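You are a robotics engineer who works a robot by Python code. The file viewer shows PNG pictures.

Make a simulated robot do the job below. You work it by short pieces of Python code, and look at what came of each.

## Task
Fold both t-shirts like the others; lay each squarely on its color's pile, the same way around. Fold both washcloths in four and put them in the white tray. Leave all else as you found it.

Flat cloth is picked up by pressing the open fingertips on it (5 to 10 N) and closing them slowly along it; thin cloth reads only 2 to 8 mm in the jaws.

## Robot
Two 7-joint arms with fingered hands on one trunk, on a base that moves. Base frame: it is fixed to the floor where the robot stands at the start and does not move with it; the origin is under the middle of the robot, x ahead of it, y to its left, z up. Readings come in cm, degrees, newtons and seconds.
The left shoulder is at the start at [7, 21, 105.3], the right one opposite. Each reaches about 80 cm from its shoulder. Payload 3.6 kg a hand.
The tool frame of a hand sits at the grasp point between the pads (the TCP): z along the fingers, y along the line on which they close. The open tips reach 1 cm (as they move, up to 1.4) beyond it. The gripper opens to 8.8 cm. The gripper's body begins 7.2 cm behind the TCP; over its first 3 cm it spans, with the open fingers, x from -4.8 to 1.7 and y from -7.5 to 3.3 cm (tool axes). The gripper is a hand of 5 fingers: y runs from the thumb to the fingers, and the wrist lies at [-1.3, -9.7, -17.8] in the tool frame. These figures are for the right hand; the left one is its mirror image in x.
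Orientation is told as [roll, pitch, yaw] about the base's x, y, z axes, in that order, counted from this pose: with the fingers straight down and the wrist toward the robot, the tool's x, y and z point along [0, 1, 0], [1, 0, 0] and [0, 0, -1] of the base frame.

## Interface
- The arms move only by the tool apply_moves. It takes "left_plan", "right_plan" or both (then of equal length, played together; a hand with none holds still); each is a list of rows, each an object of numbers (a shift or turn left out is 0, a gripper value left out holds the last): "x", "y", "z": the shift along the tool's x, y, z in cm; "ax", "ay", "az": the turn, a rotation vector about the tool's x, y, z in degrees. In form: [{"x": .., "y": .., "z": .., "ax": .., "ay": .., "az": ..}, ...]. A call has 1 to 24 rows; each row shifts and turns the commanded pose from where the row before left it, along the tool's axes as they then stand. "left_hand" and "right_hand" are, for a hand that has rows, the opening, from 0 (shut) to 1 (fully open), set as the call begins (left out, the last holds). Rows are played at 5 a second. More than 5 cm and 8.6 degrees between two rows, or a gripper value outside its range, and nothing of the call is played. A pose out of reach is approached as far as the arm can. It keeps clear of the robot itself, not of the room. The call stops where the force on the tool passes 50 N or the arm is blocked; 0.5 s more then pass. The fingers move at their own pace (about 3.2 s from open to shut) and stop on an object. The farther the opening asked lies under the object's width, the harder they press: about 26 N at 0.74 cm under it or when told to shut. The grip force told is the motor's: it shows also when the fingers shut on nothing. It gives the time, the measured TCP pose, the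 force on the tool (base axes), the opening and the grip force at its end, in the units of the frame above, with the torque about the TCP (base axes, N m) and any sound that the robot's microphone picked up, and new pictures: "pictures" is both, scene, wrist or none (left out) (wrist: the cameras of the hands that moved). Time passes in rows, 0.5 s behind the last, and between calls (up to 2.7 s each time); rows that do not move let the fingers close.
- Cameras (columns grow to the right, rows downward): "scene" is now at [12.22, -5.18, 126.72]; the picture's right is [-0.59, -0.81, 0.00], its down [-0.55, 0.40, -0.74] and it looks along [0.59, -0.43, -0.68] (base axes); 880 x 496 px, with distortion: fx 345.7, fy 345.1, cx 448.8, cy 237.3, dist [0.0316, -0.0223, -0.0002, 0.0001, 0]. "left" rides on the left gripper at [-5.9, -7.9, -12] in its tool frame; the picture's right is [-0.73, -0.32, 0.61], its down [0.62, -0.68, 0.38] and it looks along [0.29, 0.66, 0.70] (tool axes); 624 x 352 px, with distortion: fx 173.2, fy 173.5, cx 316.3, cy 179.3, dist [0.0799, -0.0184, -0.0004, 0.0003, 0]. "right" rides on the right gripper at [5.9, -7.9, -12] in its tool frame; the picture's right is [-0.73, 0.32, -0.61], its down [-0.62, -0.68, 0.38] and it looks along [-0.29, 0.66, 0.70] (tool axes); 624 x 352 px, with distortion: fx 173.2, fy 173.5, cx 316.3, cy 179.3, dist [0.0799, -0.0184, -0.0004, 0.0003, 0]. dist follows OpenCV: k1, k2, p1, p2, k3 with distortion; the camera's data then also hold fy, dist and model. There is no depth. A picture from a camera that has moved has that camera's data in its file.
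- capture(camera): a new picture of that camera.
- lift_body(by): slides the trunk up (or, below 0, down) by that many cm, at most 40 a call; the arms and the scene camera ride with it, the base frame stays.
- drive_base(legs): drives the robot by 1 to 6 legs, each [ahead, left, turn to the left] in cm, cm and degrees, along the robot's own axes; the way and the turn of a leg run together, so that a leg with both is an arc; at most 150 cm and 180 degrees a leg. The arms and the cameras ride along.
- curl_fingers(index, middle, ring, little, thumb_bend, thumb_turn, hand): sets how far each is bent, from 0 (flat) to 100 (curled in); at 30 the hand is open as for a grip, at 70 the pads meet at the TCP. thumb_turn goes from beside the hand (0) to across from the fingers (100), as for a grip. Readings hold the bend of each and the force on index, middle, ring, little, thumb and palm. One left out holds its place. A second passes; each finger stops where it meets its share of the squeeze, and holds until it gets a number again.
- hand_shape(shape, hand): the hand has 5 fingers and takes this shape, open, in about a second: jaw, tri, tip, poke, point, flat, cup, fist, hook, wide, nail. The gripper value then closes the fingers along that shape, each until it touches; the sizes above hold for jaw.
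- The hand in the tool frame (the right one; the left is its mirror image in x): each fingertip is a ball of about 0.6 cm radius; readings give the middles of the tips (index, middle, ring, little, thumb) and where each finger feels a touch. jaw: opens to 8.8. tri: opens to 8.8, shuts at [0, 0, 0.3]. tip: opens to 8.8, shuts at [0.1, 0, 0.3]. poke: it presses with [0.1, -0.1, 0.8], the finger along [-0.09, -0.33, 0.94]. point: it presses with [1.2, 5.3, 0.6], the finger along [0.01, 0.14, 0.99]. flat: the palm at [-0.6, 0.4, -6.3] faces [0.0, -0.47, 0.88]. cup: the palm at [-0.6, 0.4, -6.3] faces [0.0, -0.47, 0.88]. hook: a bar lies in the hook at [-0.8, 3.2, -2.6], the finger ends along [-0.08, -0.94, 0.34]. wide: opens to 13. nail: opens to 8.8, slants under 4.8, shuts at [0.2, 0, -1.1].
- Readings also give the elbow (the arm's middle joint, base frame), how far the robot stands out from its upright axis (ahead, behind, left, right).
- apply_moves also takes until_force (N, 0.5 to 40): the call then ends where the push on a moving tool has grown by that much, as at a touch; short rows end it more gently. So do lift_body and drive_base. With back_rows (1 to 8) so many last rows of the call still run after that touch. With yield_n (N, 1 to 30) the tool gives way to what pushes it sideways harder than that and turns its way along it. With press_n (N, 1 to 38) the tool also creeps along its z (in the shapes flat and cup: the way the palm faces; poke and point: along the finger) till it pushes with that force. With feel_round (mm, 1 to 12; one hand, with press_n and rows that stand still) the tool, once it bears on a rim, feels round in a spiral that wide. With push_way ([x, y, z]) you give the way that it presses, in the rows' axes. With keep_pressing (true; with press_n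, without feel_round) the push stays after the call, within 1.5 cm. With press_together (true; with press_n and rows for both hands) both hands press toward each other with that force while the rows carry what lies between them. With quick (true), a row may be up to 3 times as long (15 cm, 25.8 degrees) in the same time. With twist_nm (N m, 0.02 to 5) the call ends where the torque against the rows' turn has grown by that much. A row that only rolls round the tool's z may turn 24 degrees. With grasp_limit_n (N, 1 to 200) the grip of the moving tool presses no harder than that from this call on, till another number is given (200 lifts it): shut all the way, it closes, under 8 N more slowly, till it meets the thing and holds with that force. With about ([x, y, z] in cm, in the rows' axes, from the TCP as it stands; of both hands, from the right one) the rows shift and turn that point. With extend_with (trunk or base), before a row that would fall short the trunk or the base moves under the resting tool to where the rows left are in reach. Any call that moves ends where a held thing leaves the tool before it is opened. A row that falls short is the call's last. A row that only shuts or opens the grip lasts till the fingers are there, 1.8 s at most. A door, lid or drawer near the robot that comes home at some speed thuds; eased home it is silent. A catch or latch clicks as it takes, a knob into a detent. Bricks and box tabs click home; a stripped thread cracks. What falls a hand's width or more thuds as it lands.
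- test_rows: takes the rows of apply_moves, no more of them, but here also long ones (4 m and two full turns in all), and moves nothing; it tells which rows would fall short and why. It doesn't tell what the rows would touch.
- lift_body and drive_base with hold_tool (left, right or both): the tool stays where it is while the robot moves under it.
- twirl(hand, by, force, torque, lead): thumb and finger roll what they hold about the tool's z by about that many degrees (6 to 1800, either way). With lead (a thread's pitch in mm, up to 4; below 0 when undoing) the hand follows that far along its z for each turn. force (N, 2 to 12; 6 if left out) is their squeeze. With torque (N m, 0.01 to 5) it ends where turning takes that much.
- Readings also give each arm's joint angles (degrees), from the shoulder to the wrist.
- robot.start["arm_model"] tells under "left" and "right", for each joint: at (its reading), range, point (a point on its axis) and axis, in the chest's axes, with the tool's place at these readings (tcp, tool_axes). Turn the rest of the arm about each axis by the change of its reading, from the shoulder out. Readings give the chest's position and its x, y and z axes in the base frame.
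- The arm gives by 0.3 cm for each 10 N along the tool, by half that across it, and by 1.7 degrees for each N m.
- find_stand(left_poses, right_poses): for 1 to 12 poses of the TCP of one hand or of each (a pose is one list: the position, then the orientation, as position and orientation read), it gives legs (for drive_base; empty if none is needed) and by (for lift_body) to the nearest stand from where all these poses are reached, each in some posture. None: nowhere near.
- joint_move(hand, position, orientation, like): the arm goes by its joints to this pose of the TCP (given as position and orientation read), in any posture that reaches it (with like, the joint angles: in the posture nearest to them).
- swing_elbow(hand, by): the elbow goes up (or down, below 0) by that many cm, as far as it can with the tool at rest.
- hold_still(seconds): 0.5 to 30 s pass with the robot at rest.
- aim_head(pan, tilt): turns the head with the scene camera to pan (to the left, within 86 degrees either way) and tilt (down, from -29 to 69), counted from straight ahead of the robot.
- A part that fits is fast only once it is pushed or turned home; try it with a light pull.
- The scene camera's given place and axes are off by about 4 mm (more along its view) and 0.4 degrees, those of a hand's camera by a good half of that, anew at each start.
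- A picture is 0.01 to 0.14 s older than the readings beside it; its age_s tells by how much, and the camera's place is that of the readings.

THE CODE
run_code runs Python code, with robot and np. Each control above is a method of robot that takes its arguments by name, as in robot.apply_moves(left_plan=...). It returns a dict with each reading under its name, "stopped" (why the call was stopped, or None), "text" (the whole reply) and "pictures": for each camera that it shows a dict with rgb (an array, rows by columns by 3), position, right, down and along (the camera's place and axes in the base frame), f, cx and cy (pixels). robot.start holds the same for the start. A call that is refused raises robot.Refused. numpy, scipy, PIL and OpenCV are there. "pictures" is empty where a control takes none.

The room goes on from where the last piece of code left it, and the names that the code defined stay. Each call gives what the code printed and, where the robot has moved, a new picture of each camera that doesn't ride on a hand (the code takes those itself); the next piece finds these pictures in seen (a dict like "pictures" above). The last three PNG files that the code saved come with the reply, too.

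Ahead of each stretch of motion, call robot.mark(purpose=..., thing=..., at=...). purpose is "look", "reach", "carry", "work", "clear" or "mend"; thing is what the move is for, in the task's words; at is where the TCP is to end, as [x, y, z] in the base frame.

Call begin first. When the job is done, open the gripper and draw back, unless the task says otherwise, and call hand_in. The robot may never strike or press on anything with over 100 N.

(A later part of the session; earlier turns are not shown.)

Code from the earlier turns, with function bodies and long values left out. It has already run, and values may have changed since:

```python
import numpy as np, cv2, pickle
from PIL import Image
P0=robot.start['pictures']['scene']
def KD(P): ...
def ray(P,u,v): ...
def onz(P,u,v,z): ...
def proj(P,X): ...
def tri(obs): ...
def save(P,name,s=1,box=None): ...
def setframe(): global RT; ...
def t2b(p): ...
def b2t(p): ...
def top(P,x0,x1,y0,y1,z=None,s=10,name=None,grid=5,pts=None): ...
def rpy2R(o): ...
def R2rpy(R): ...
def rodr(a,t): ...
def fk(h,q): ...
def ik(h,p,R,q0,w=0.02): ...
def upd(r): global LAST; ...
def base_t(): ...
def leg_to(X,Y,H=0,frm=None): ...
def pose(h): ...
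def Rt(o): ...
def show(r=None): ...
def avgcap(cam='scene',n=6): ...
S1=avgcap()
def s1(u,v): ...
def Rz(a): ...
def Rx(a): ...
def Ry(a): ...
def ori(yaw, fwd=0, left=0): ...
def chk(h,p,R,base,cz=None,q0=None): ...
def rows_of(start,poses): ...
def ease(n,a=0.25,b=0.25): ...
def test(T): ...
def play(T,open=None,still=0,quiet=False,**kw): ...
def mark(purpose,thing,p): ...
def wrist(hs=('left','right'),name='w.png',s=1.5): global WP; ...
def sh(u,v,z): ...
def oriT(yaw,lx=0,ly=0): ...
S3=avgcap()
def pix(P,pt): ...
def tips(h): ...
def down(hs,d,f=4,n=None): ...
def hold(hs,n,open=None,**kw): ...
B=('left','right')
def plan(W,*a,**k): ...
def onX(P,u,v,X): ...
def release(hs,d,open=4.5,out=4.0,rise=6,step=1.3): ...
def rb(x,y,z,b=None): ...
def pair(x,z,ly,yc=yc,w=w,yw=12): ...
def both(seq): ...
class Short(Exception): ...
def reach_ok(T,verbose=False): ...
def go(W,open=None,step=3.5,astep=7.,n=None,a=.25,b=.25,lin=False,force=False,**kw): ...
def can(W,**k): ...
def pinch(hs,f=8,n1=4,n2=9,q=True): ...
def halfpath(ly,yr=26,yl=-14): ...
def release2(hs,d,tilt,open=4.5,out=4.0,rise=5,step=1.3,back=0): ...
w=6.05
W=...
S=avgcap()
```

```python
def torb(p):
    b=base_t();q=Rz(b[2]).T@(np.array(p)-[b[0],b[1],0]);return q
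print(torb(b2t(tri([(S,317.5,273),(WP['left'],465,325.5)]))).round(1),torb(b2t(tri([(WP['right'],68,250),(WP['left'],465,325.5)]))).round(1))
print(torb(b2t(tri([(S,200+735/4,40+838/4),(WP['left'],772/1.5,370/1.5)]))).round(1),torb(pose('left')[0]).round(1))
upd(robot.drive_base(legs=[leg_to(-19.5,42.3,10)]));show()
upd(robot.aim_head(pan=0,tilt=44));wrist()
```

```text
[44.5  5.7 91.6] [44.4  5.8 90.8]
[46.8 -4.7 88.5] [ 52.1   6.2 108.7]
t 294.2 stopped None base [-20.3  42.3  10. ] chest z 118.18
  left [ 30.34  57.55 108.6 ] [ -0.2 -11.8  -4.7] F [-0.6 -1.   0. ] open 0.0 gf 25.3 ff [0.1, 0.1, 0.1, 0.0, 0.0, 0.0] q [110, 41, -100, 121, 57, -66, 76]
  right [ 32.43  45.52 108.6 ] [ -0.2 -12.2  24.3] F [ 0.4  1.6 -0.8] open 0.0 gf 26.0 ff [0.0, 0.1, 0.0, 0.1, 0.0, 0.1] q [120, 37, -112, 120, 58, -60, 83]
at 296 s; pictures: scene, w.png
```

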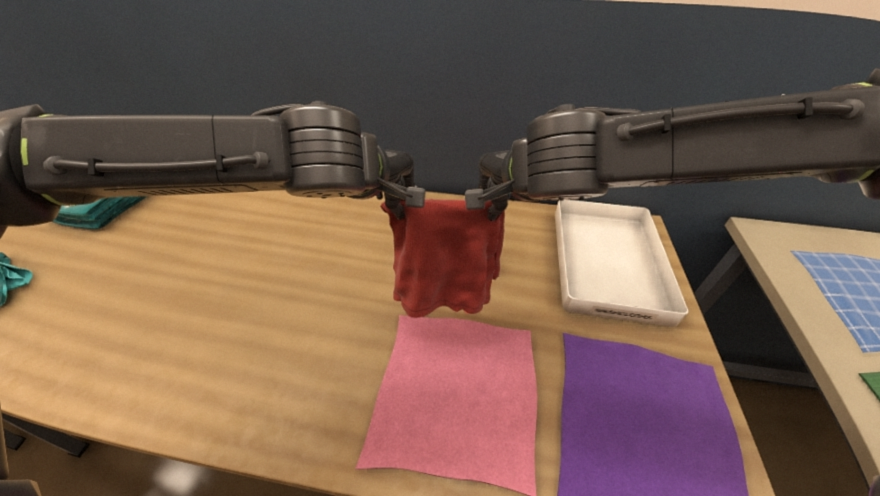

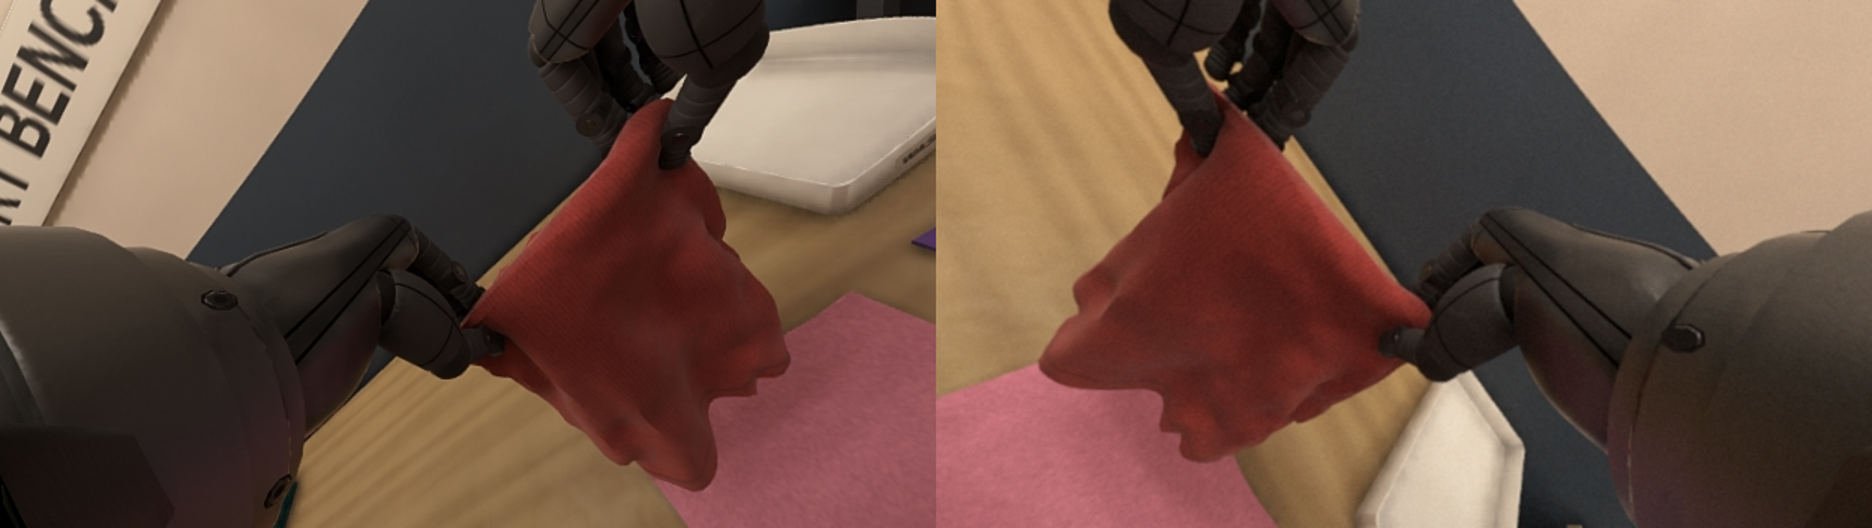

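```python
S5=avgcap(n=8)
a=top(S5,-2,72,-2,70,z=80.2,s=11,name='a.png');b=top(S1,-2,72,-2,70,z=80.2,s=11,name='b.png')
I=Image.new('RGB',(1600,820));I.paste(Image.open('a.png'),(0,0));I.paste(Image.open('b.png'),(800,0));I.save('a.png')
ims=[]
for P in (S3,S1,P0):
    top(P,35,70,40,70,z=85.0,s=18,name='t.png');ims.append(Image.open('t.png').copy())
I=Image.new('RGB',(1640,630))
for i,m in enumerate(ims): I.paste(m,(i*548,0))
I.save('b.png');import os;os.remove('t.png')
```

```text
at 296 s; pictures: a.png, b.png
```

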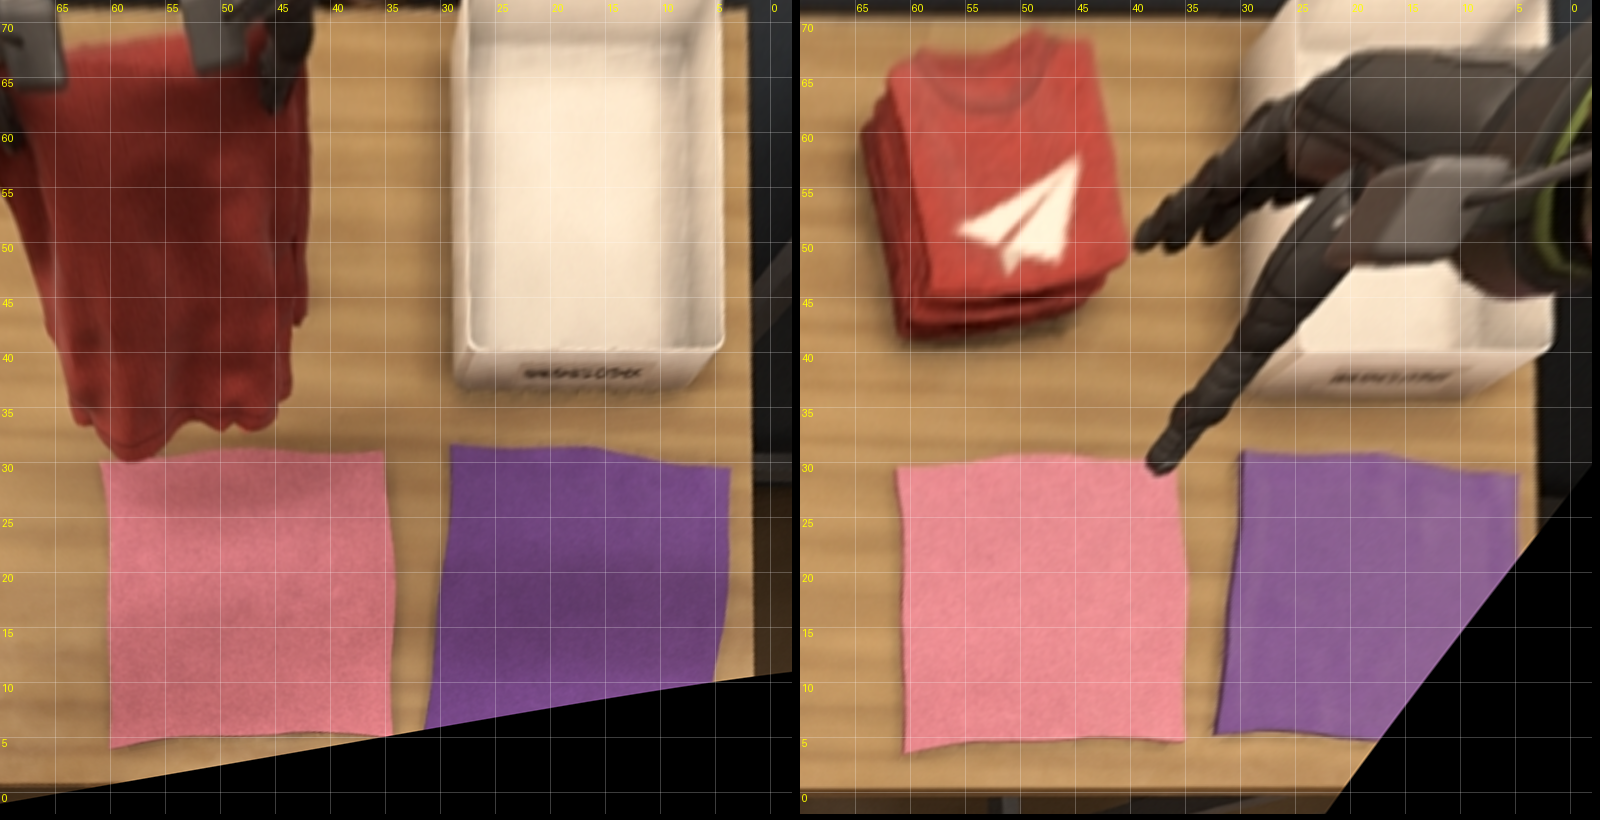

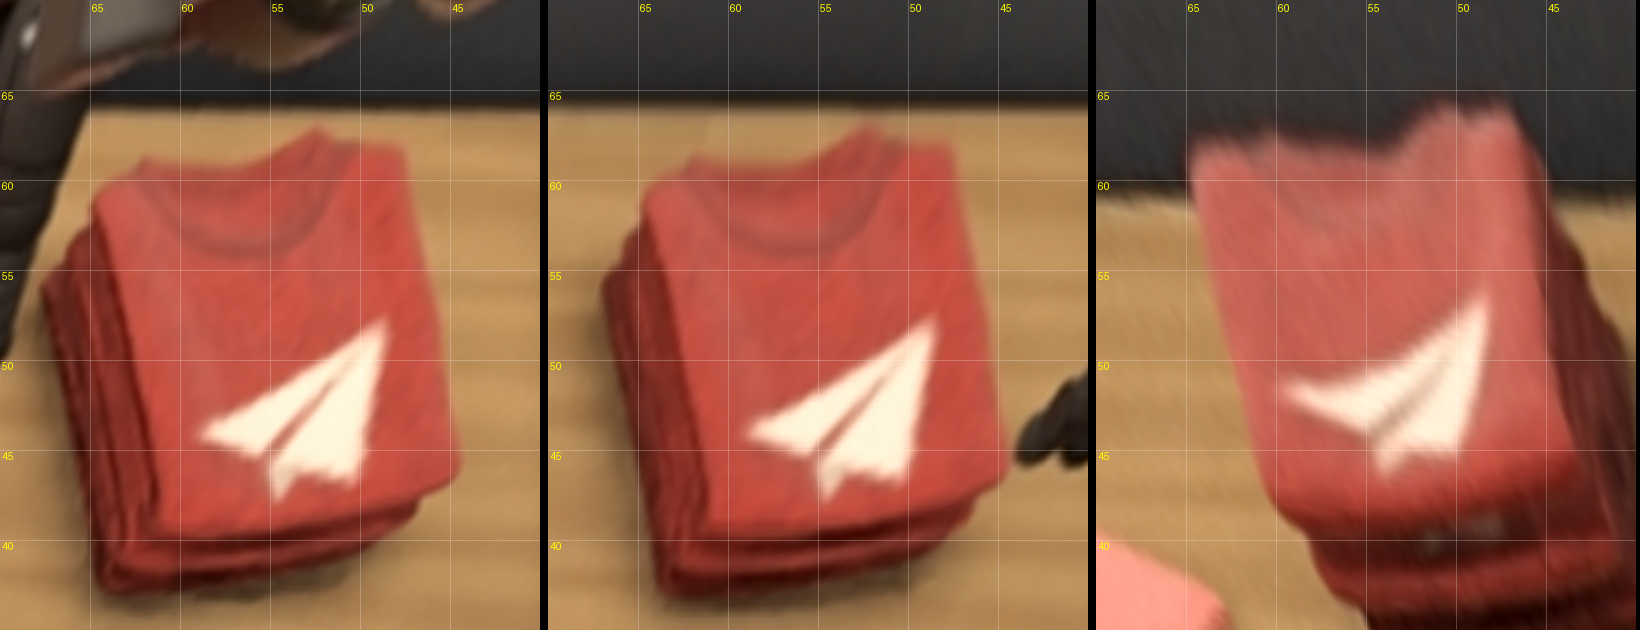

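```python
H=base_t()[2]
print(base_t(),H)
show()
```

```text
[-20.31261164  42.28430925  10.        ] 10.0
t 295.6 stopped None base [-20.3  42.3  10. ] chest z 118.18
  left [ 30.3   57.44 108.64] [ -0.2 -11.9  -4.7] F [-0.8 -1.1  0. ] open 0.0 gf 25.6 ff [0.1, 0.0, 0.1, 0.1, 0.0, 0.0] q [110, 41, -100, 121, 57, -66, 76]
  right [ 32.4   45.41 108.63] [ -0.1 -12.2  24.3] F [ 0.8  1.5 -0.5] open 0.0 gf 25.6 ff [0.0, 0.1, 0.1, 0.0, 0.1, 0.1] q [120, 37, -112, 120, 58, -60, 83]
at 296 s; pictures: none, as the robot has not moved
```

```python
S=avgcap('scene',6)
save(S,'s.png',1.6)
wrist()
top(S,25,75,25,85,z=85.3,s=12,name='t.png')
print(S['position'], b2t(S['position']))
```

```text
[ 69.76  19.73 139.4 ] [ -6.51356052  44.4565634  139.4       ]
at 296 s; pictures: s.png, w.png, t.png
```

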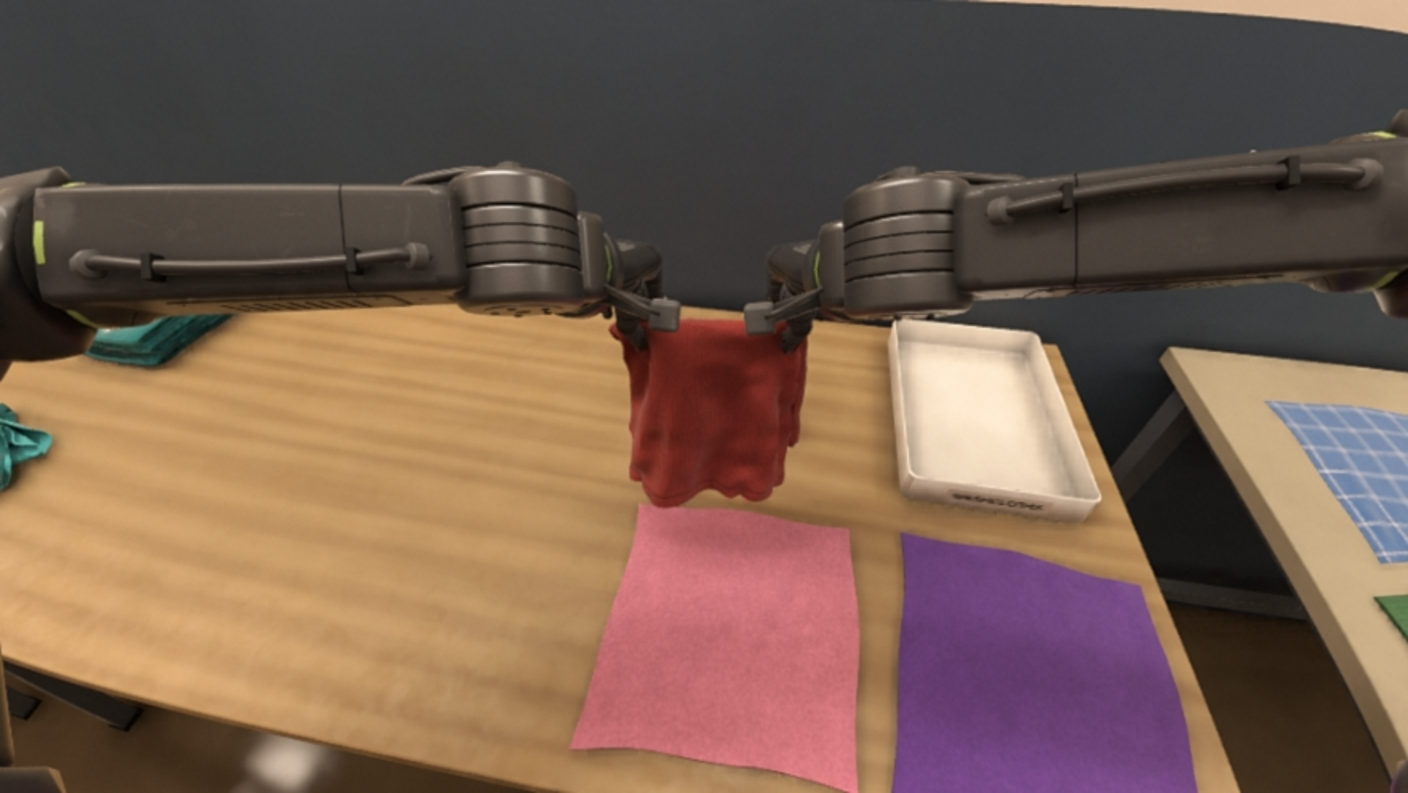

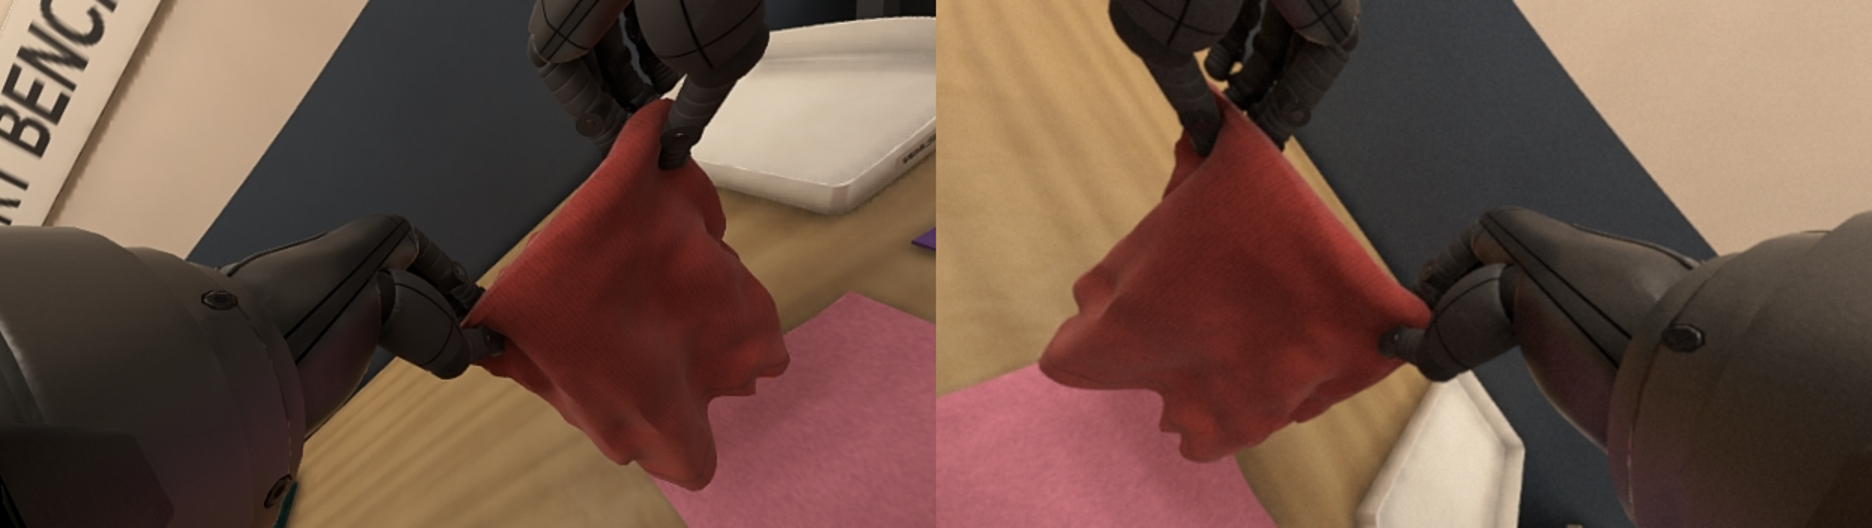

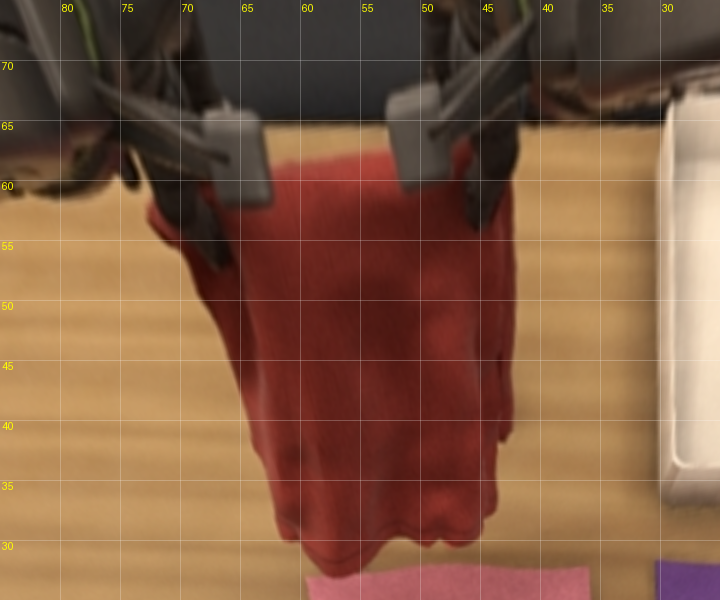

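```python
top(S3,30,72,35,75,z=85.3,s=14,name='t.png')
save(S1,'s.png',1.6)
# hem points
for (u,v),(ul,vl),(ur,vr) in [((668/1.6,505/1.6),(700/1.5,488/1.5),((1043-936)/1.5,370/1.5)),((765/1.6,499/1.6),(786/1.5,362/1.5),((1205-936)/1.5,460/1.5))]:
    p=b2t(tri([(S,u,v),(WP['left'],ul,vl),(WP['right'],ur,vr)]));print(p.round(1),torb(p).round(1))
```

```text
[22.7 55.  92.7] [44.5  5.1 92.7]
[26.6 45.3 90.1] [46.7 -5.2 90.1]
at 296 s; pictures: t.png, s.png
```

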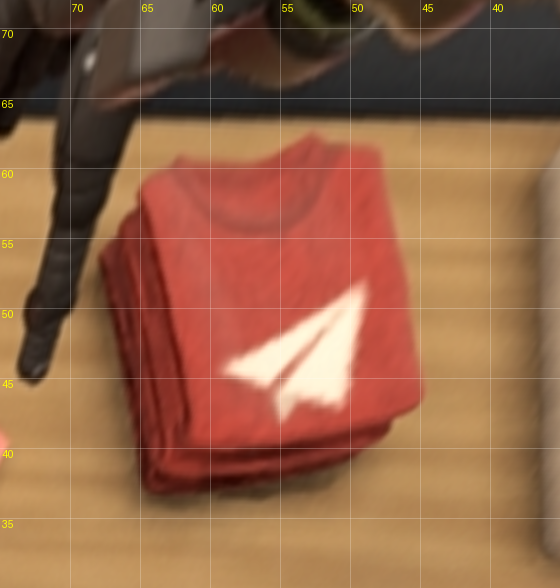

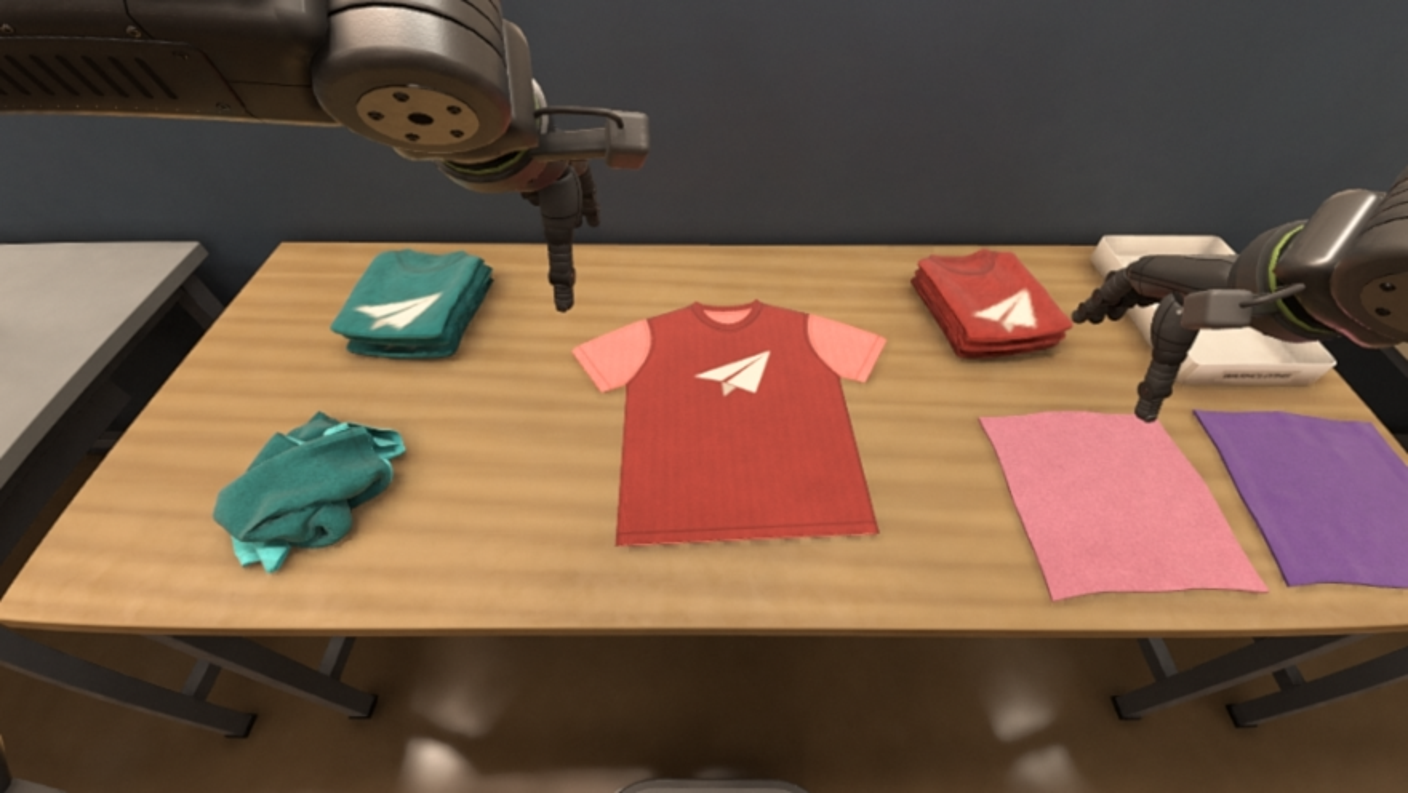

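```python
b=base_t()
for x in (80,83,85,87,89):
  for z in (108,103):
    out=[]
    for ly in (30,45,60,70):
        L,R_=pair(x,z,ly,yc=-0.5,w=6.05,yw=14.5)
        out.append((ly,chk('left',L[0],L[1],b)[0],chk('right',R_[0],R_[1],b)[0]))
    print(x,z,out)
for c in [(40.3,61.2),(43.5,44.6),(61.8,47.6),(59.4,64.7),(61.2,62),(62.9,52.4)]:
    print(torb([c[0]+.4,c[1]-.6,85]).round(1))
```

```text
80 108 [(30, 0.0, 0.0), (45, 0.0, 0.0), (60, 0.0, 0.0), (70, 0.0, 0.0)]
80 103 [(30, 0.0, 0.0), (45, 0.0, 0.0), (60, 0.0, 0.0), (70, 0.0, 0.0)]
83 108 [(30, 0.5, 0.4), (45, 0.0, 0.0), (60, 0.0, 0.0), (70, 0.0, 0.0)]
83 103 [(30, 0.7, 0.5), (45, 0.0, 0.0), (60, 0.0, 0.0), (70, 0.6, 0.4)]
85 108 [(30, 2.4, 2.2), (45, 0.5, 0.4), (60, 0.4, 0.2), (70, 1.2, 1.0)]
85 103 [(30, 2.6, 2.4), (45, 1.1, 1.0), (60, 1.3, 1.2), (70, 2.4, 2.2)]
87 108 [(30, 4.2, 4.1), (45, 2.5, 2.3), (60, 2.3, 2.1), (70, 3.1, 2.9)]
87 103 [(30, 4.5, 4.3), (45, 3.1, 2.9), (60, 3.2, 3.1), (70, 4.2, 4.1)]
89 108 [(30, 6.1, 6.0), (45, 4.4, 4.3), (60, 4.2, 4.1), (70, 5.0, 4.8)]
89 103 [(30, 6.3, 6.2), (45, 5.0, 4.8), (60, 5.1, 5.0), (70, 6.1, 5.9)]
[63.3  7.4 85. ]
[63.5 -9.5 85. ]
[82.1 -9.7 85. ]
[82.7  7.6 85. ]
[84.   4.6 85. ]
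[84.  -5.1 85. ]
at 296 s; pictures: none, as the robot has not moved
```

```python
yc=-0.8
mark('carry','red t-shirt',rb(66.6,yc,87.6))
P_=lambda x,z,ly: pair(x,z,ly,yc=yc,w=6.05,yw=14.5)
go(both([P_(68,109,30),P_(83.5,108,50)]),step=2.6)
S=avgcap('scene',6);save(S,'s.png',2.4,box=(250,60,650,330));wrist()
```

```text
t 300.4 stopped None base [-20.3  42.3  10. ] chest z 118.05
  left [ 60.94  62.03 108.05] [  0.2 -50.   -4.7] F [-2.  -0.9  0.8] open 0.0 gf 26.0 ff [0.0, 0.1, 0.1, 0.1, 0.0, 0.0] q [82, 11, -83, 41, -8, -16, 89]
  right [ 63.05  50.04 108.11] [  0.  -49.9  24.7] F [2.2 2.7 0.7] open 0.0 gf 26.2 ff [0.0, 0.0, 0.0, 0.1, 0.0, 0.0] q [84, 12, -89, 42, -10, -15, 97]
   ["left joints allow a turn about the tool's z of: [30.0, -50.0]", "right joints allow a turn about the tool's z of: [60.0, -30.0]"]
at 301 s; pictures: scene, s.png, w.png
```

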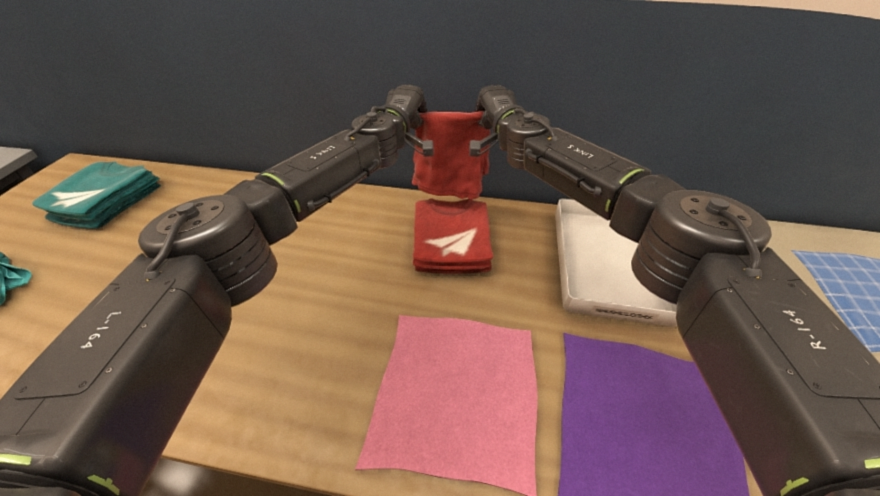

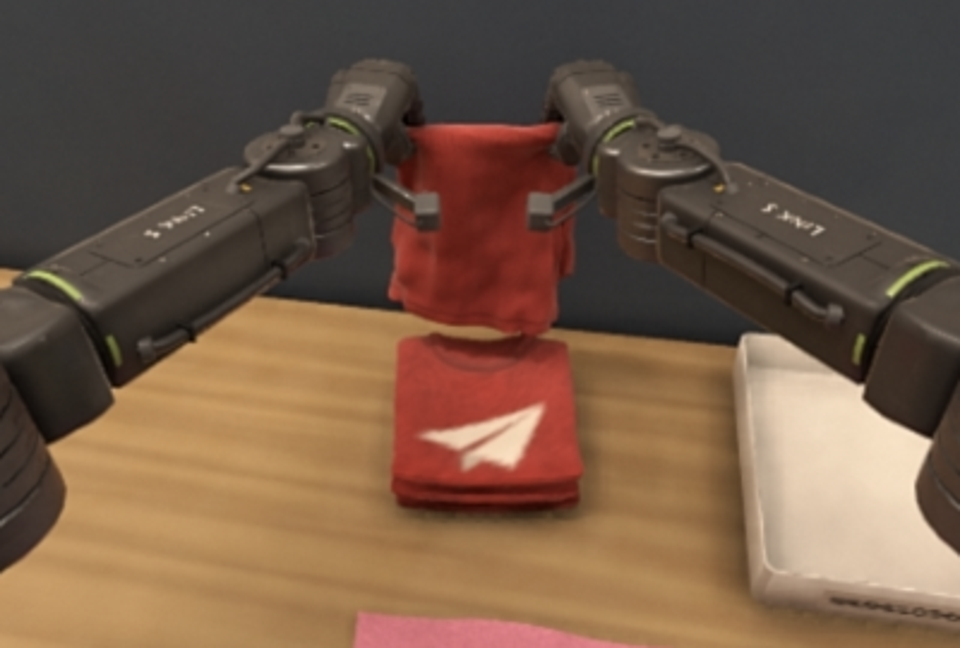

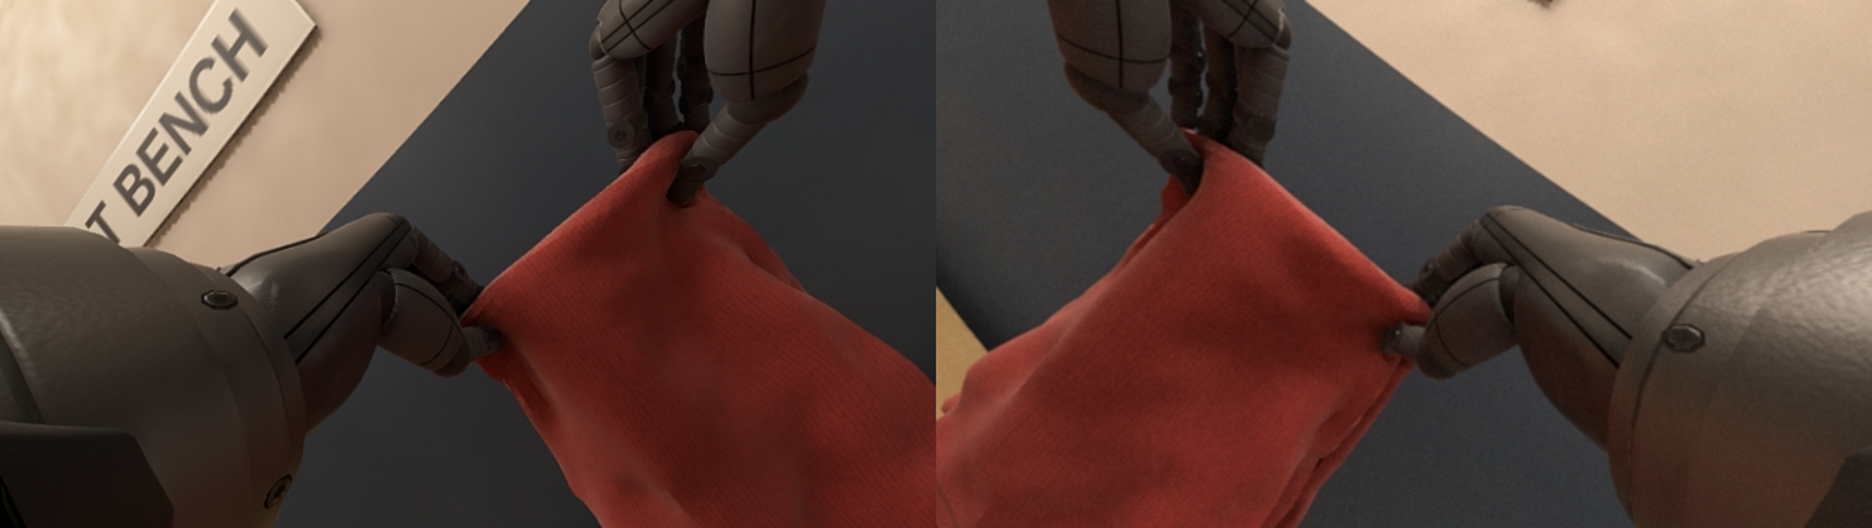

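```python
S6=S
f=lambda u,v:(250+u/2.4,60+v/2.4)
for nm,(u,v) in dict(hemL=(405,312),hemM=(470,324),hemR=(530,334),hemR2=(556,322)).items():
    print(nm,[torb(b2t(onz(S,*f(u,v),z))).round(1).tolist() for z in (87.5,89,90.5,92)])
for nm,(u,v) in dict(nl=(392,476),nr=(583,474),fl=(399,341),fr=(568,343),neckl=(437,335),neckr=(530,336)).items():
    print(nm,torb(b2t(onz(S,*f(u,v),85.3))).round(1))
print('with S3:')
save(S,'s.png',6,box=(395,150,510,285))
```

```text
hemL [[84.3, 7.1, 87.5], [82.3, 6.9, 89.0], [80.3, 6.7, 90.5], [78.2, 6.4, 92.0]]
hemM [[82.3, 0.3, 87.5], [80.3, 0.3, 89.0], [78.3, 0.3, 90.5], [76.3, 0.3, 92.0]]
hemR [[80.6, -5.7, 87.5], [78.7, -5.6, 89.0], [76.7, -5.4, 90.5], [74.8, -5.3, 92.0]]
hemR2 [[82.6, -8.5, 87.5], [80.6, -8.3, 89.0], [78.6, -8.0, 90.5], [76.6, -7.8, 92.0]]
nl [63.3  7.1 85.3]
nr [63.5 -9.7 85.3]
fl [82.3  7.7 85.3]
fr [81.9 -9.9 85.3]
neckl [83.3  3.8 85.3]
neckr [83.1 -6.  85.3]
with S3:
at 301 s; pictures: s.png
```

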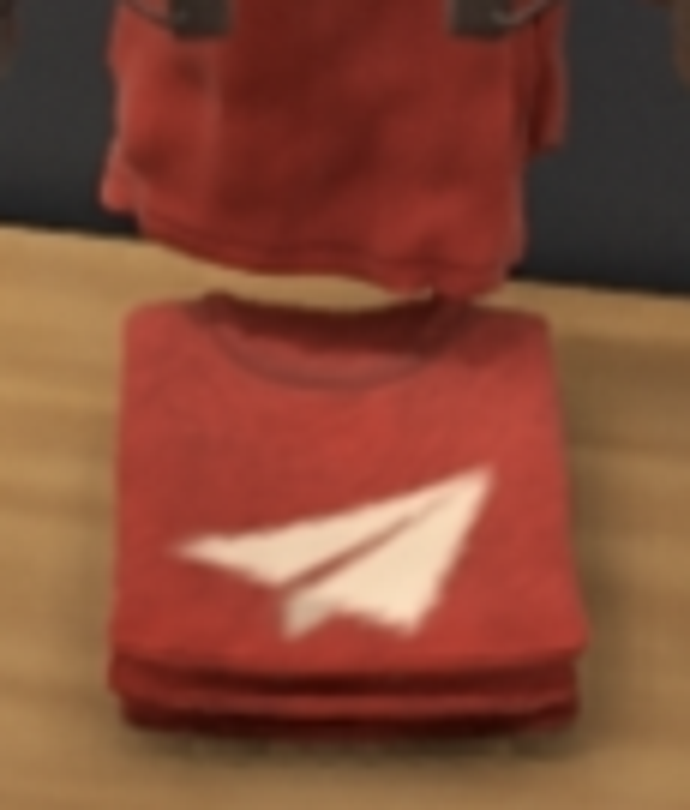

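```python
yc=-1.1
go(both([P_(83.3,105.2,50),P_(81,102,50),P_(76,96.5,50),P_(70.5,91,48),P_(66,87.9,45)]),step=1.6)
S=avgcap('scene',6);save(S,'s.png',4,box=(340,140,570,310));wrist()
```

```text
t 306.0 stopped None base [-20.3  42.3  10. ] chest z 118.19
  left [43.64 58.52 88.25] [ -0.3 -45.3  -4. ] F [-0.6 -0.1  6.3] open 0.0 gf 25.5 ff [0.1, 0.0, 0.0, 0.0, 0.0, 0.0] q [50, 29, -76, 86, -34, -41, 96]
  right [45.78 46.73 88.14] [ -0.  -45.3  24.1] F [4.3 2.1 7.2] open 0.0 gf 25.7 ff [0.0, 0.0, 0.1, 0.0, 1.8, 0.0] q [55, 32, -85, 86, -34, -43, 104]
   ["left joints allow a turn about the tool's z of: [320.0, -90.0]", "right joints allow a turn about the tool's z of: [90.0, -310.0]"]
at 306 s; pictures: scene, s.png, w.png
```

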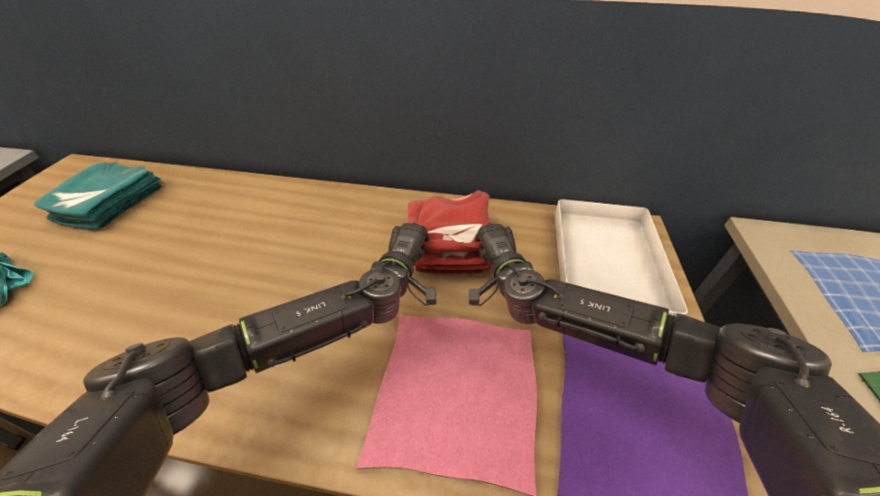

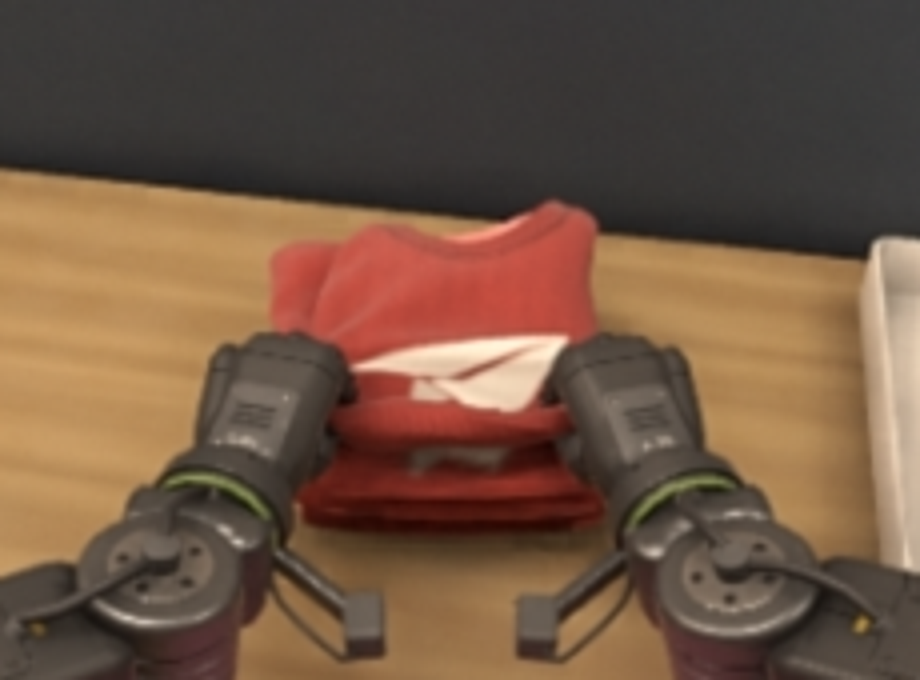

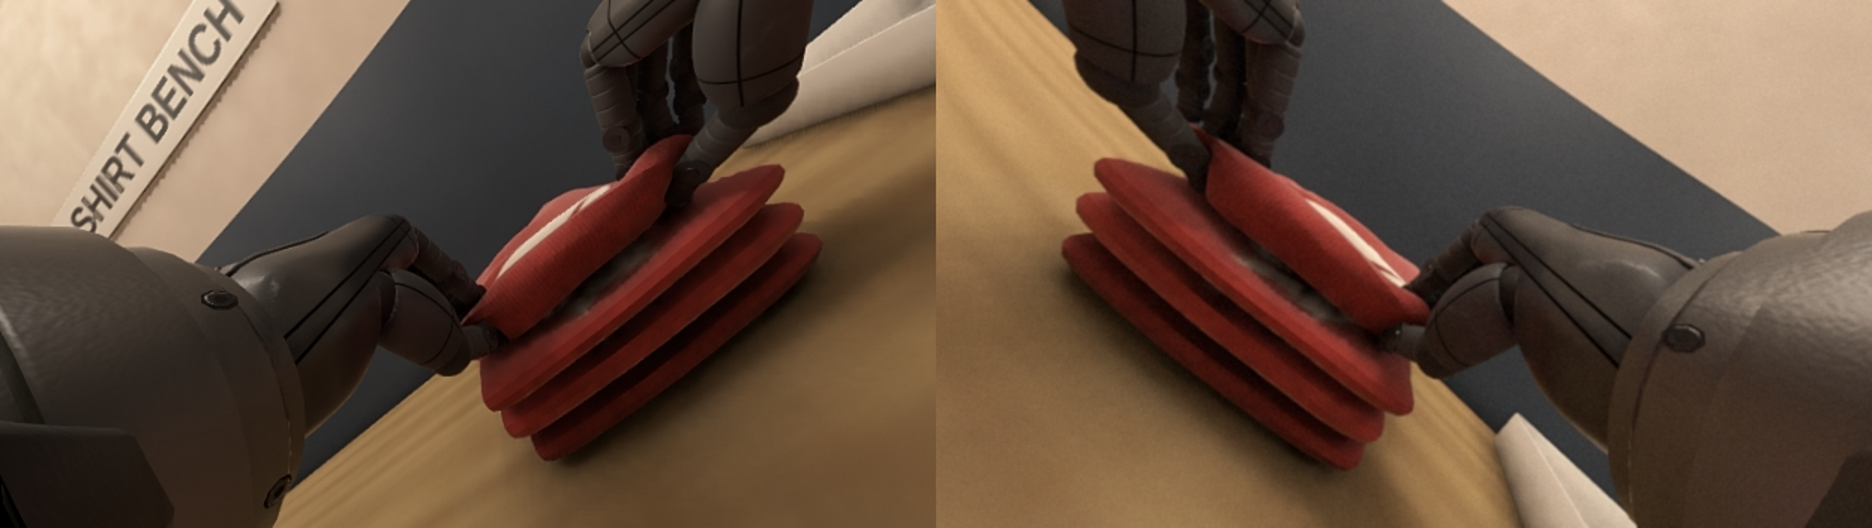

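```python
S7=S
f6=lambda u,v:(250+u/2.4,60+v/2.4)
nr=tri([(S6,*f6(583,476)),(WP['left'],781/1.5,170/1.5),(WP['right'],(1410-936)/1.5,408/1.5)])
nl=tri([(S6,*f6(392,478)),(WP['right'],(1097-936)/1.5,163/1.5),(WP['left'],486/1.5,404/1.5)])
print(torb(b2t(nr)).round(1),torb(b2t(nl)).round(1))
nr2=tri([(WP['left'],781/1.5,170/1.5),(WP['right'],(1410-936)/1.5,408/1.5)])
nl2=tri([(WP['right'],(1097-936)/1.5,163/1.5),(WP['left'],486/1.5,404/1.5)])
print(torb(b2t(nr2)).round(1),torb(b2t(nl2)).round(1))
for nm,(u,v) in dict(nl=(392,476),nr=(583,474),fl=(399,341),fr=(568,343),neckl=(437,335),neckr=(530,336)).items():
    print(nm,torb(b2t(onz(S6,*f6(u,v),86.6))).round(1))
f7=lambda u,v:(340+u/4,140+v/4)
for nm,(u,v) in dict(fl=(276,250),fr=(597,218),neckl=(378,226),neckr=(555,202),foldm=(450,435)).items():
    print(nm,[torb(b2t(onz(S7,*f7(u,v),z))).round(1).tolist() for z in (88,89.5,91)])
save(S7,'s.png',7,box=(390,180,510,285))
save(np.concatenate([WP['left']['rgb'][60:320,290:570],WP['right']['rgb'][60:320,60:340]],1),'w.png',3)
```

```text
[63.  -9.7 85.5] [62.6  7.  85.6]
[63.2 -9.9 85.4] [62.2  6.8 85.8]
nl [62.1  6.9 86.6]
nr [62.3 -9.5 86.6]
fl [80.6  7.5 86.6]
fr [80.3 -9.6 86.6]
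neckl [81.6  3.7 86.6]
neckr [81.4 -5.8 86.6]
fl [[78.9, 9.1, 88.0], [77.0, 8.8, 89.5], [75.1, 8.5, 91.0]]
fr [[82.0, -10.3, 88.0], [80.0, -10.0, 89.5], [78.0, -9.7, 91.0]]
neckl [[81.2, 3.1, 88.0], [79.3, 3.0, 89.5], [77.3, 2.9, 91.0]]
neckr [[83.7, -7.9, 88.0], [81.6, -7.6, 89.5], [79.6, -7.4, 91.0]]
foldm [[63.5, -1.1, 88.0], [62.1, -1.1, 89.5], [60.6, -1.1, 91.0]]
at 306 s; pictures: s.png, w.png
```

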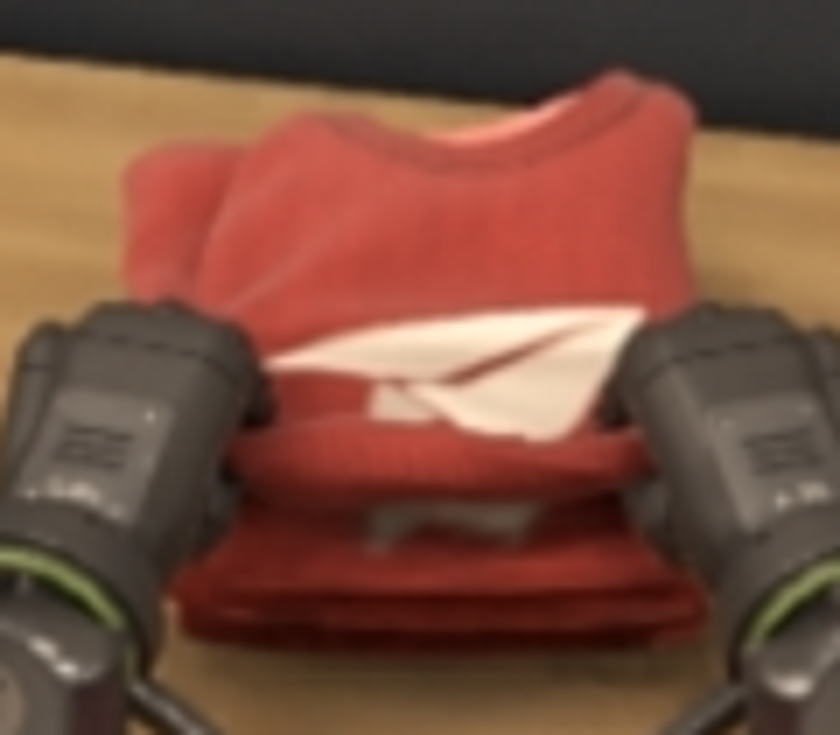

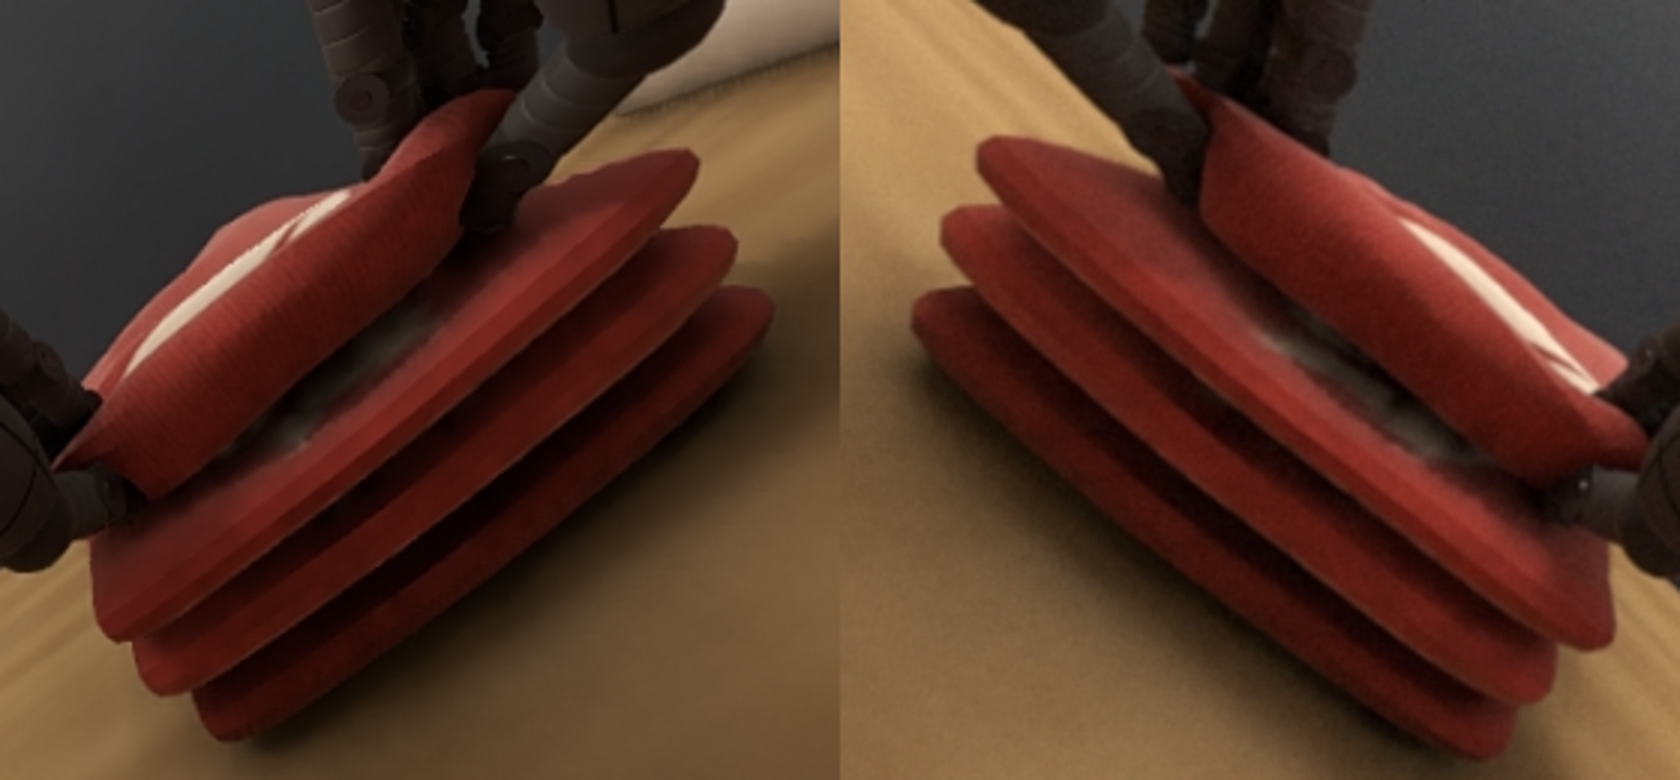

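```python
go(both([P_(64.9,88.4,48)]),n=3,quiet=True)
mark('clear','red t-shirt',rb(54,yc,97))
go(both([P_(64.7,88.7,48),P_(63.3,89.3,48),P_(61,90.3,48),pair(58,93,45,yc=yc,w=7,yw=14.5),pair(54,97,35,yc=yc,w=10,yw=14.5)]),open=3.2,step=1.3,a=.5,b=.15)
S=avgcap('scene',6);save(S,'s.png',7,box=(390,180,510,285));wrist()
```

```text
t 313.3 stopped None base [-20.3  42.3  10. ] chest z 118.18
  left [31.4  60.44 96.75] [  0.4 -35.1  -4.8] F [-1.7 -0.1  0.8] open 3.31 gf 0.0 ff [0.1, 0.0, 0.0, 0.0, 0.0, 0.0] q [56, 49, -77, 126, -4, -62, 77]
  right [34.99 40.67 96.85] [  0.4 -35.3  24.3] F [2.  2.1 0.2] open 3.22 gf 0.1 ff [0.0, 0.1, 0.1, 0.1, 0.1, 0.0] q [63, 53, -86, 126, -5, -59, 84]
   ["left joints allow a turn about the tool's z of: [80.0, -20.0]", "right joints allow a turn about the tool's z of: [20.0, -80.0]"]
at 313 s; pictures: scene, s.png, w.png
```

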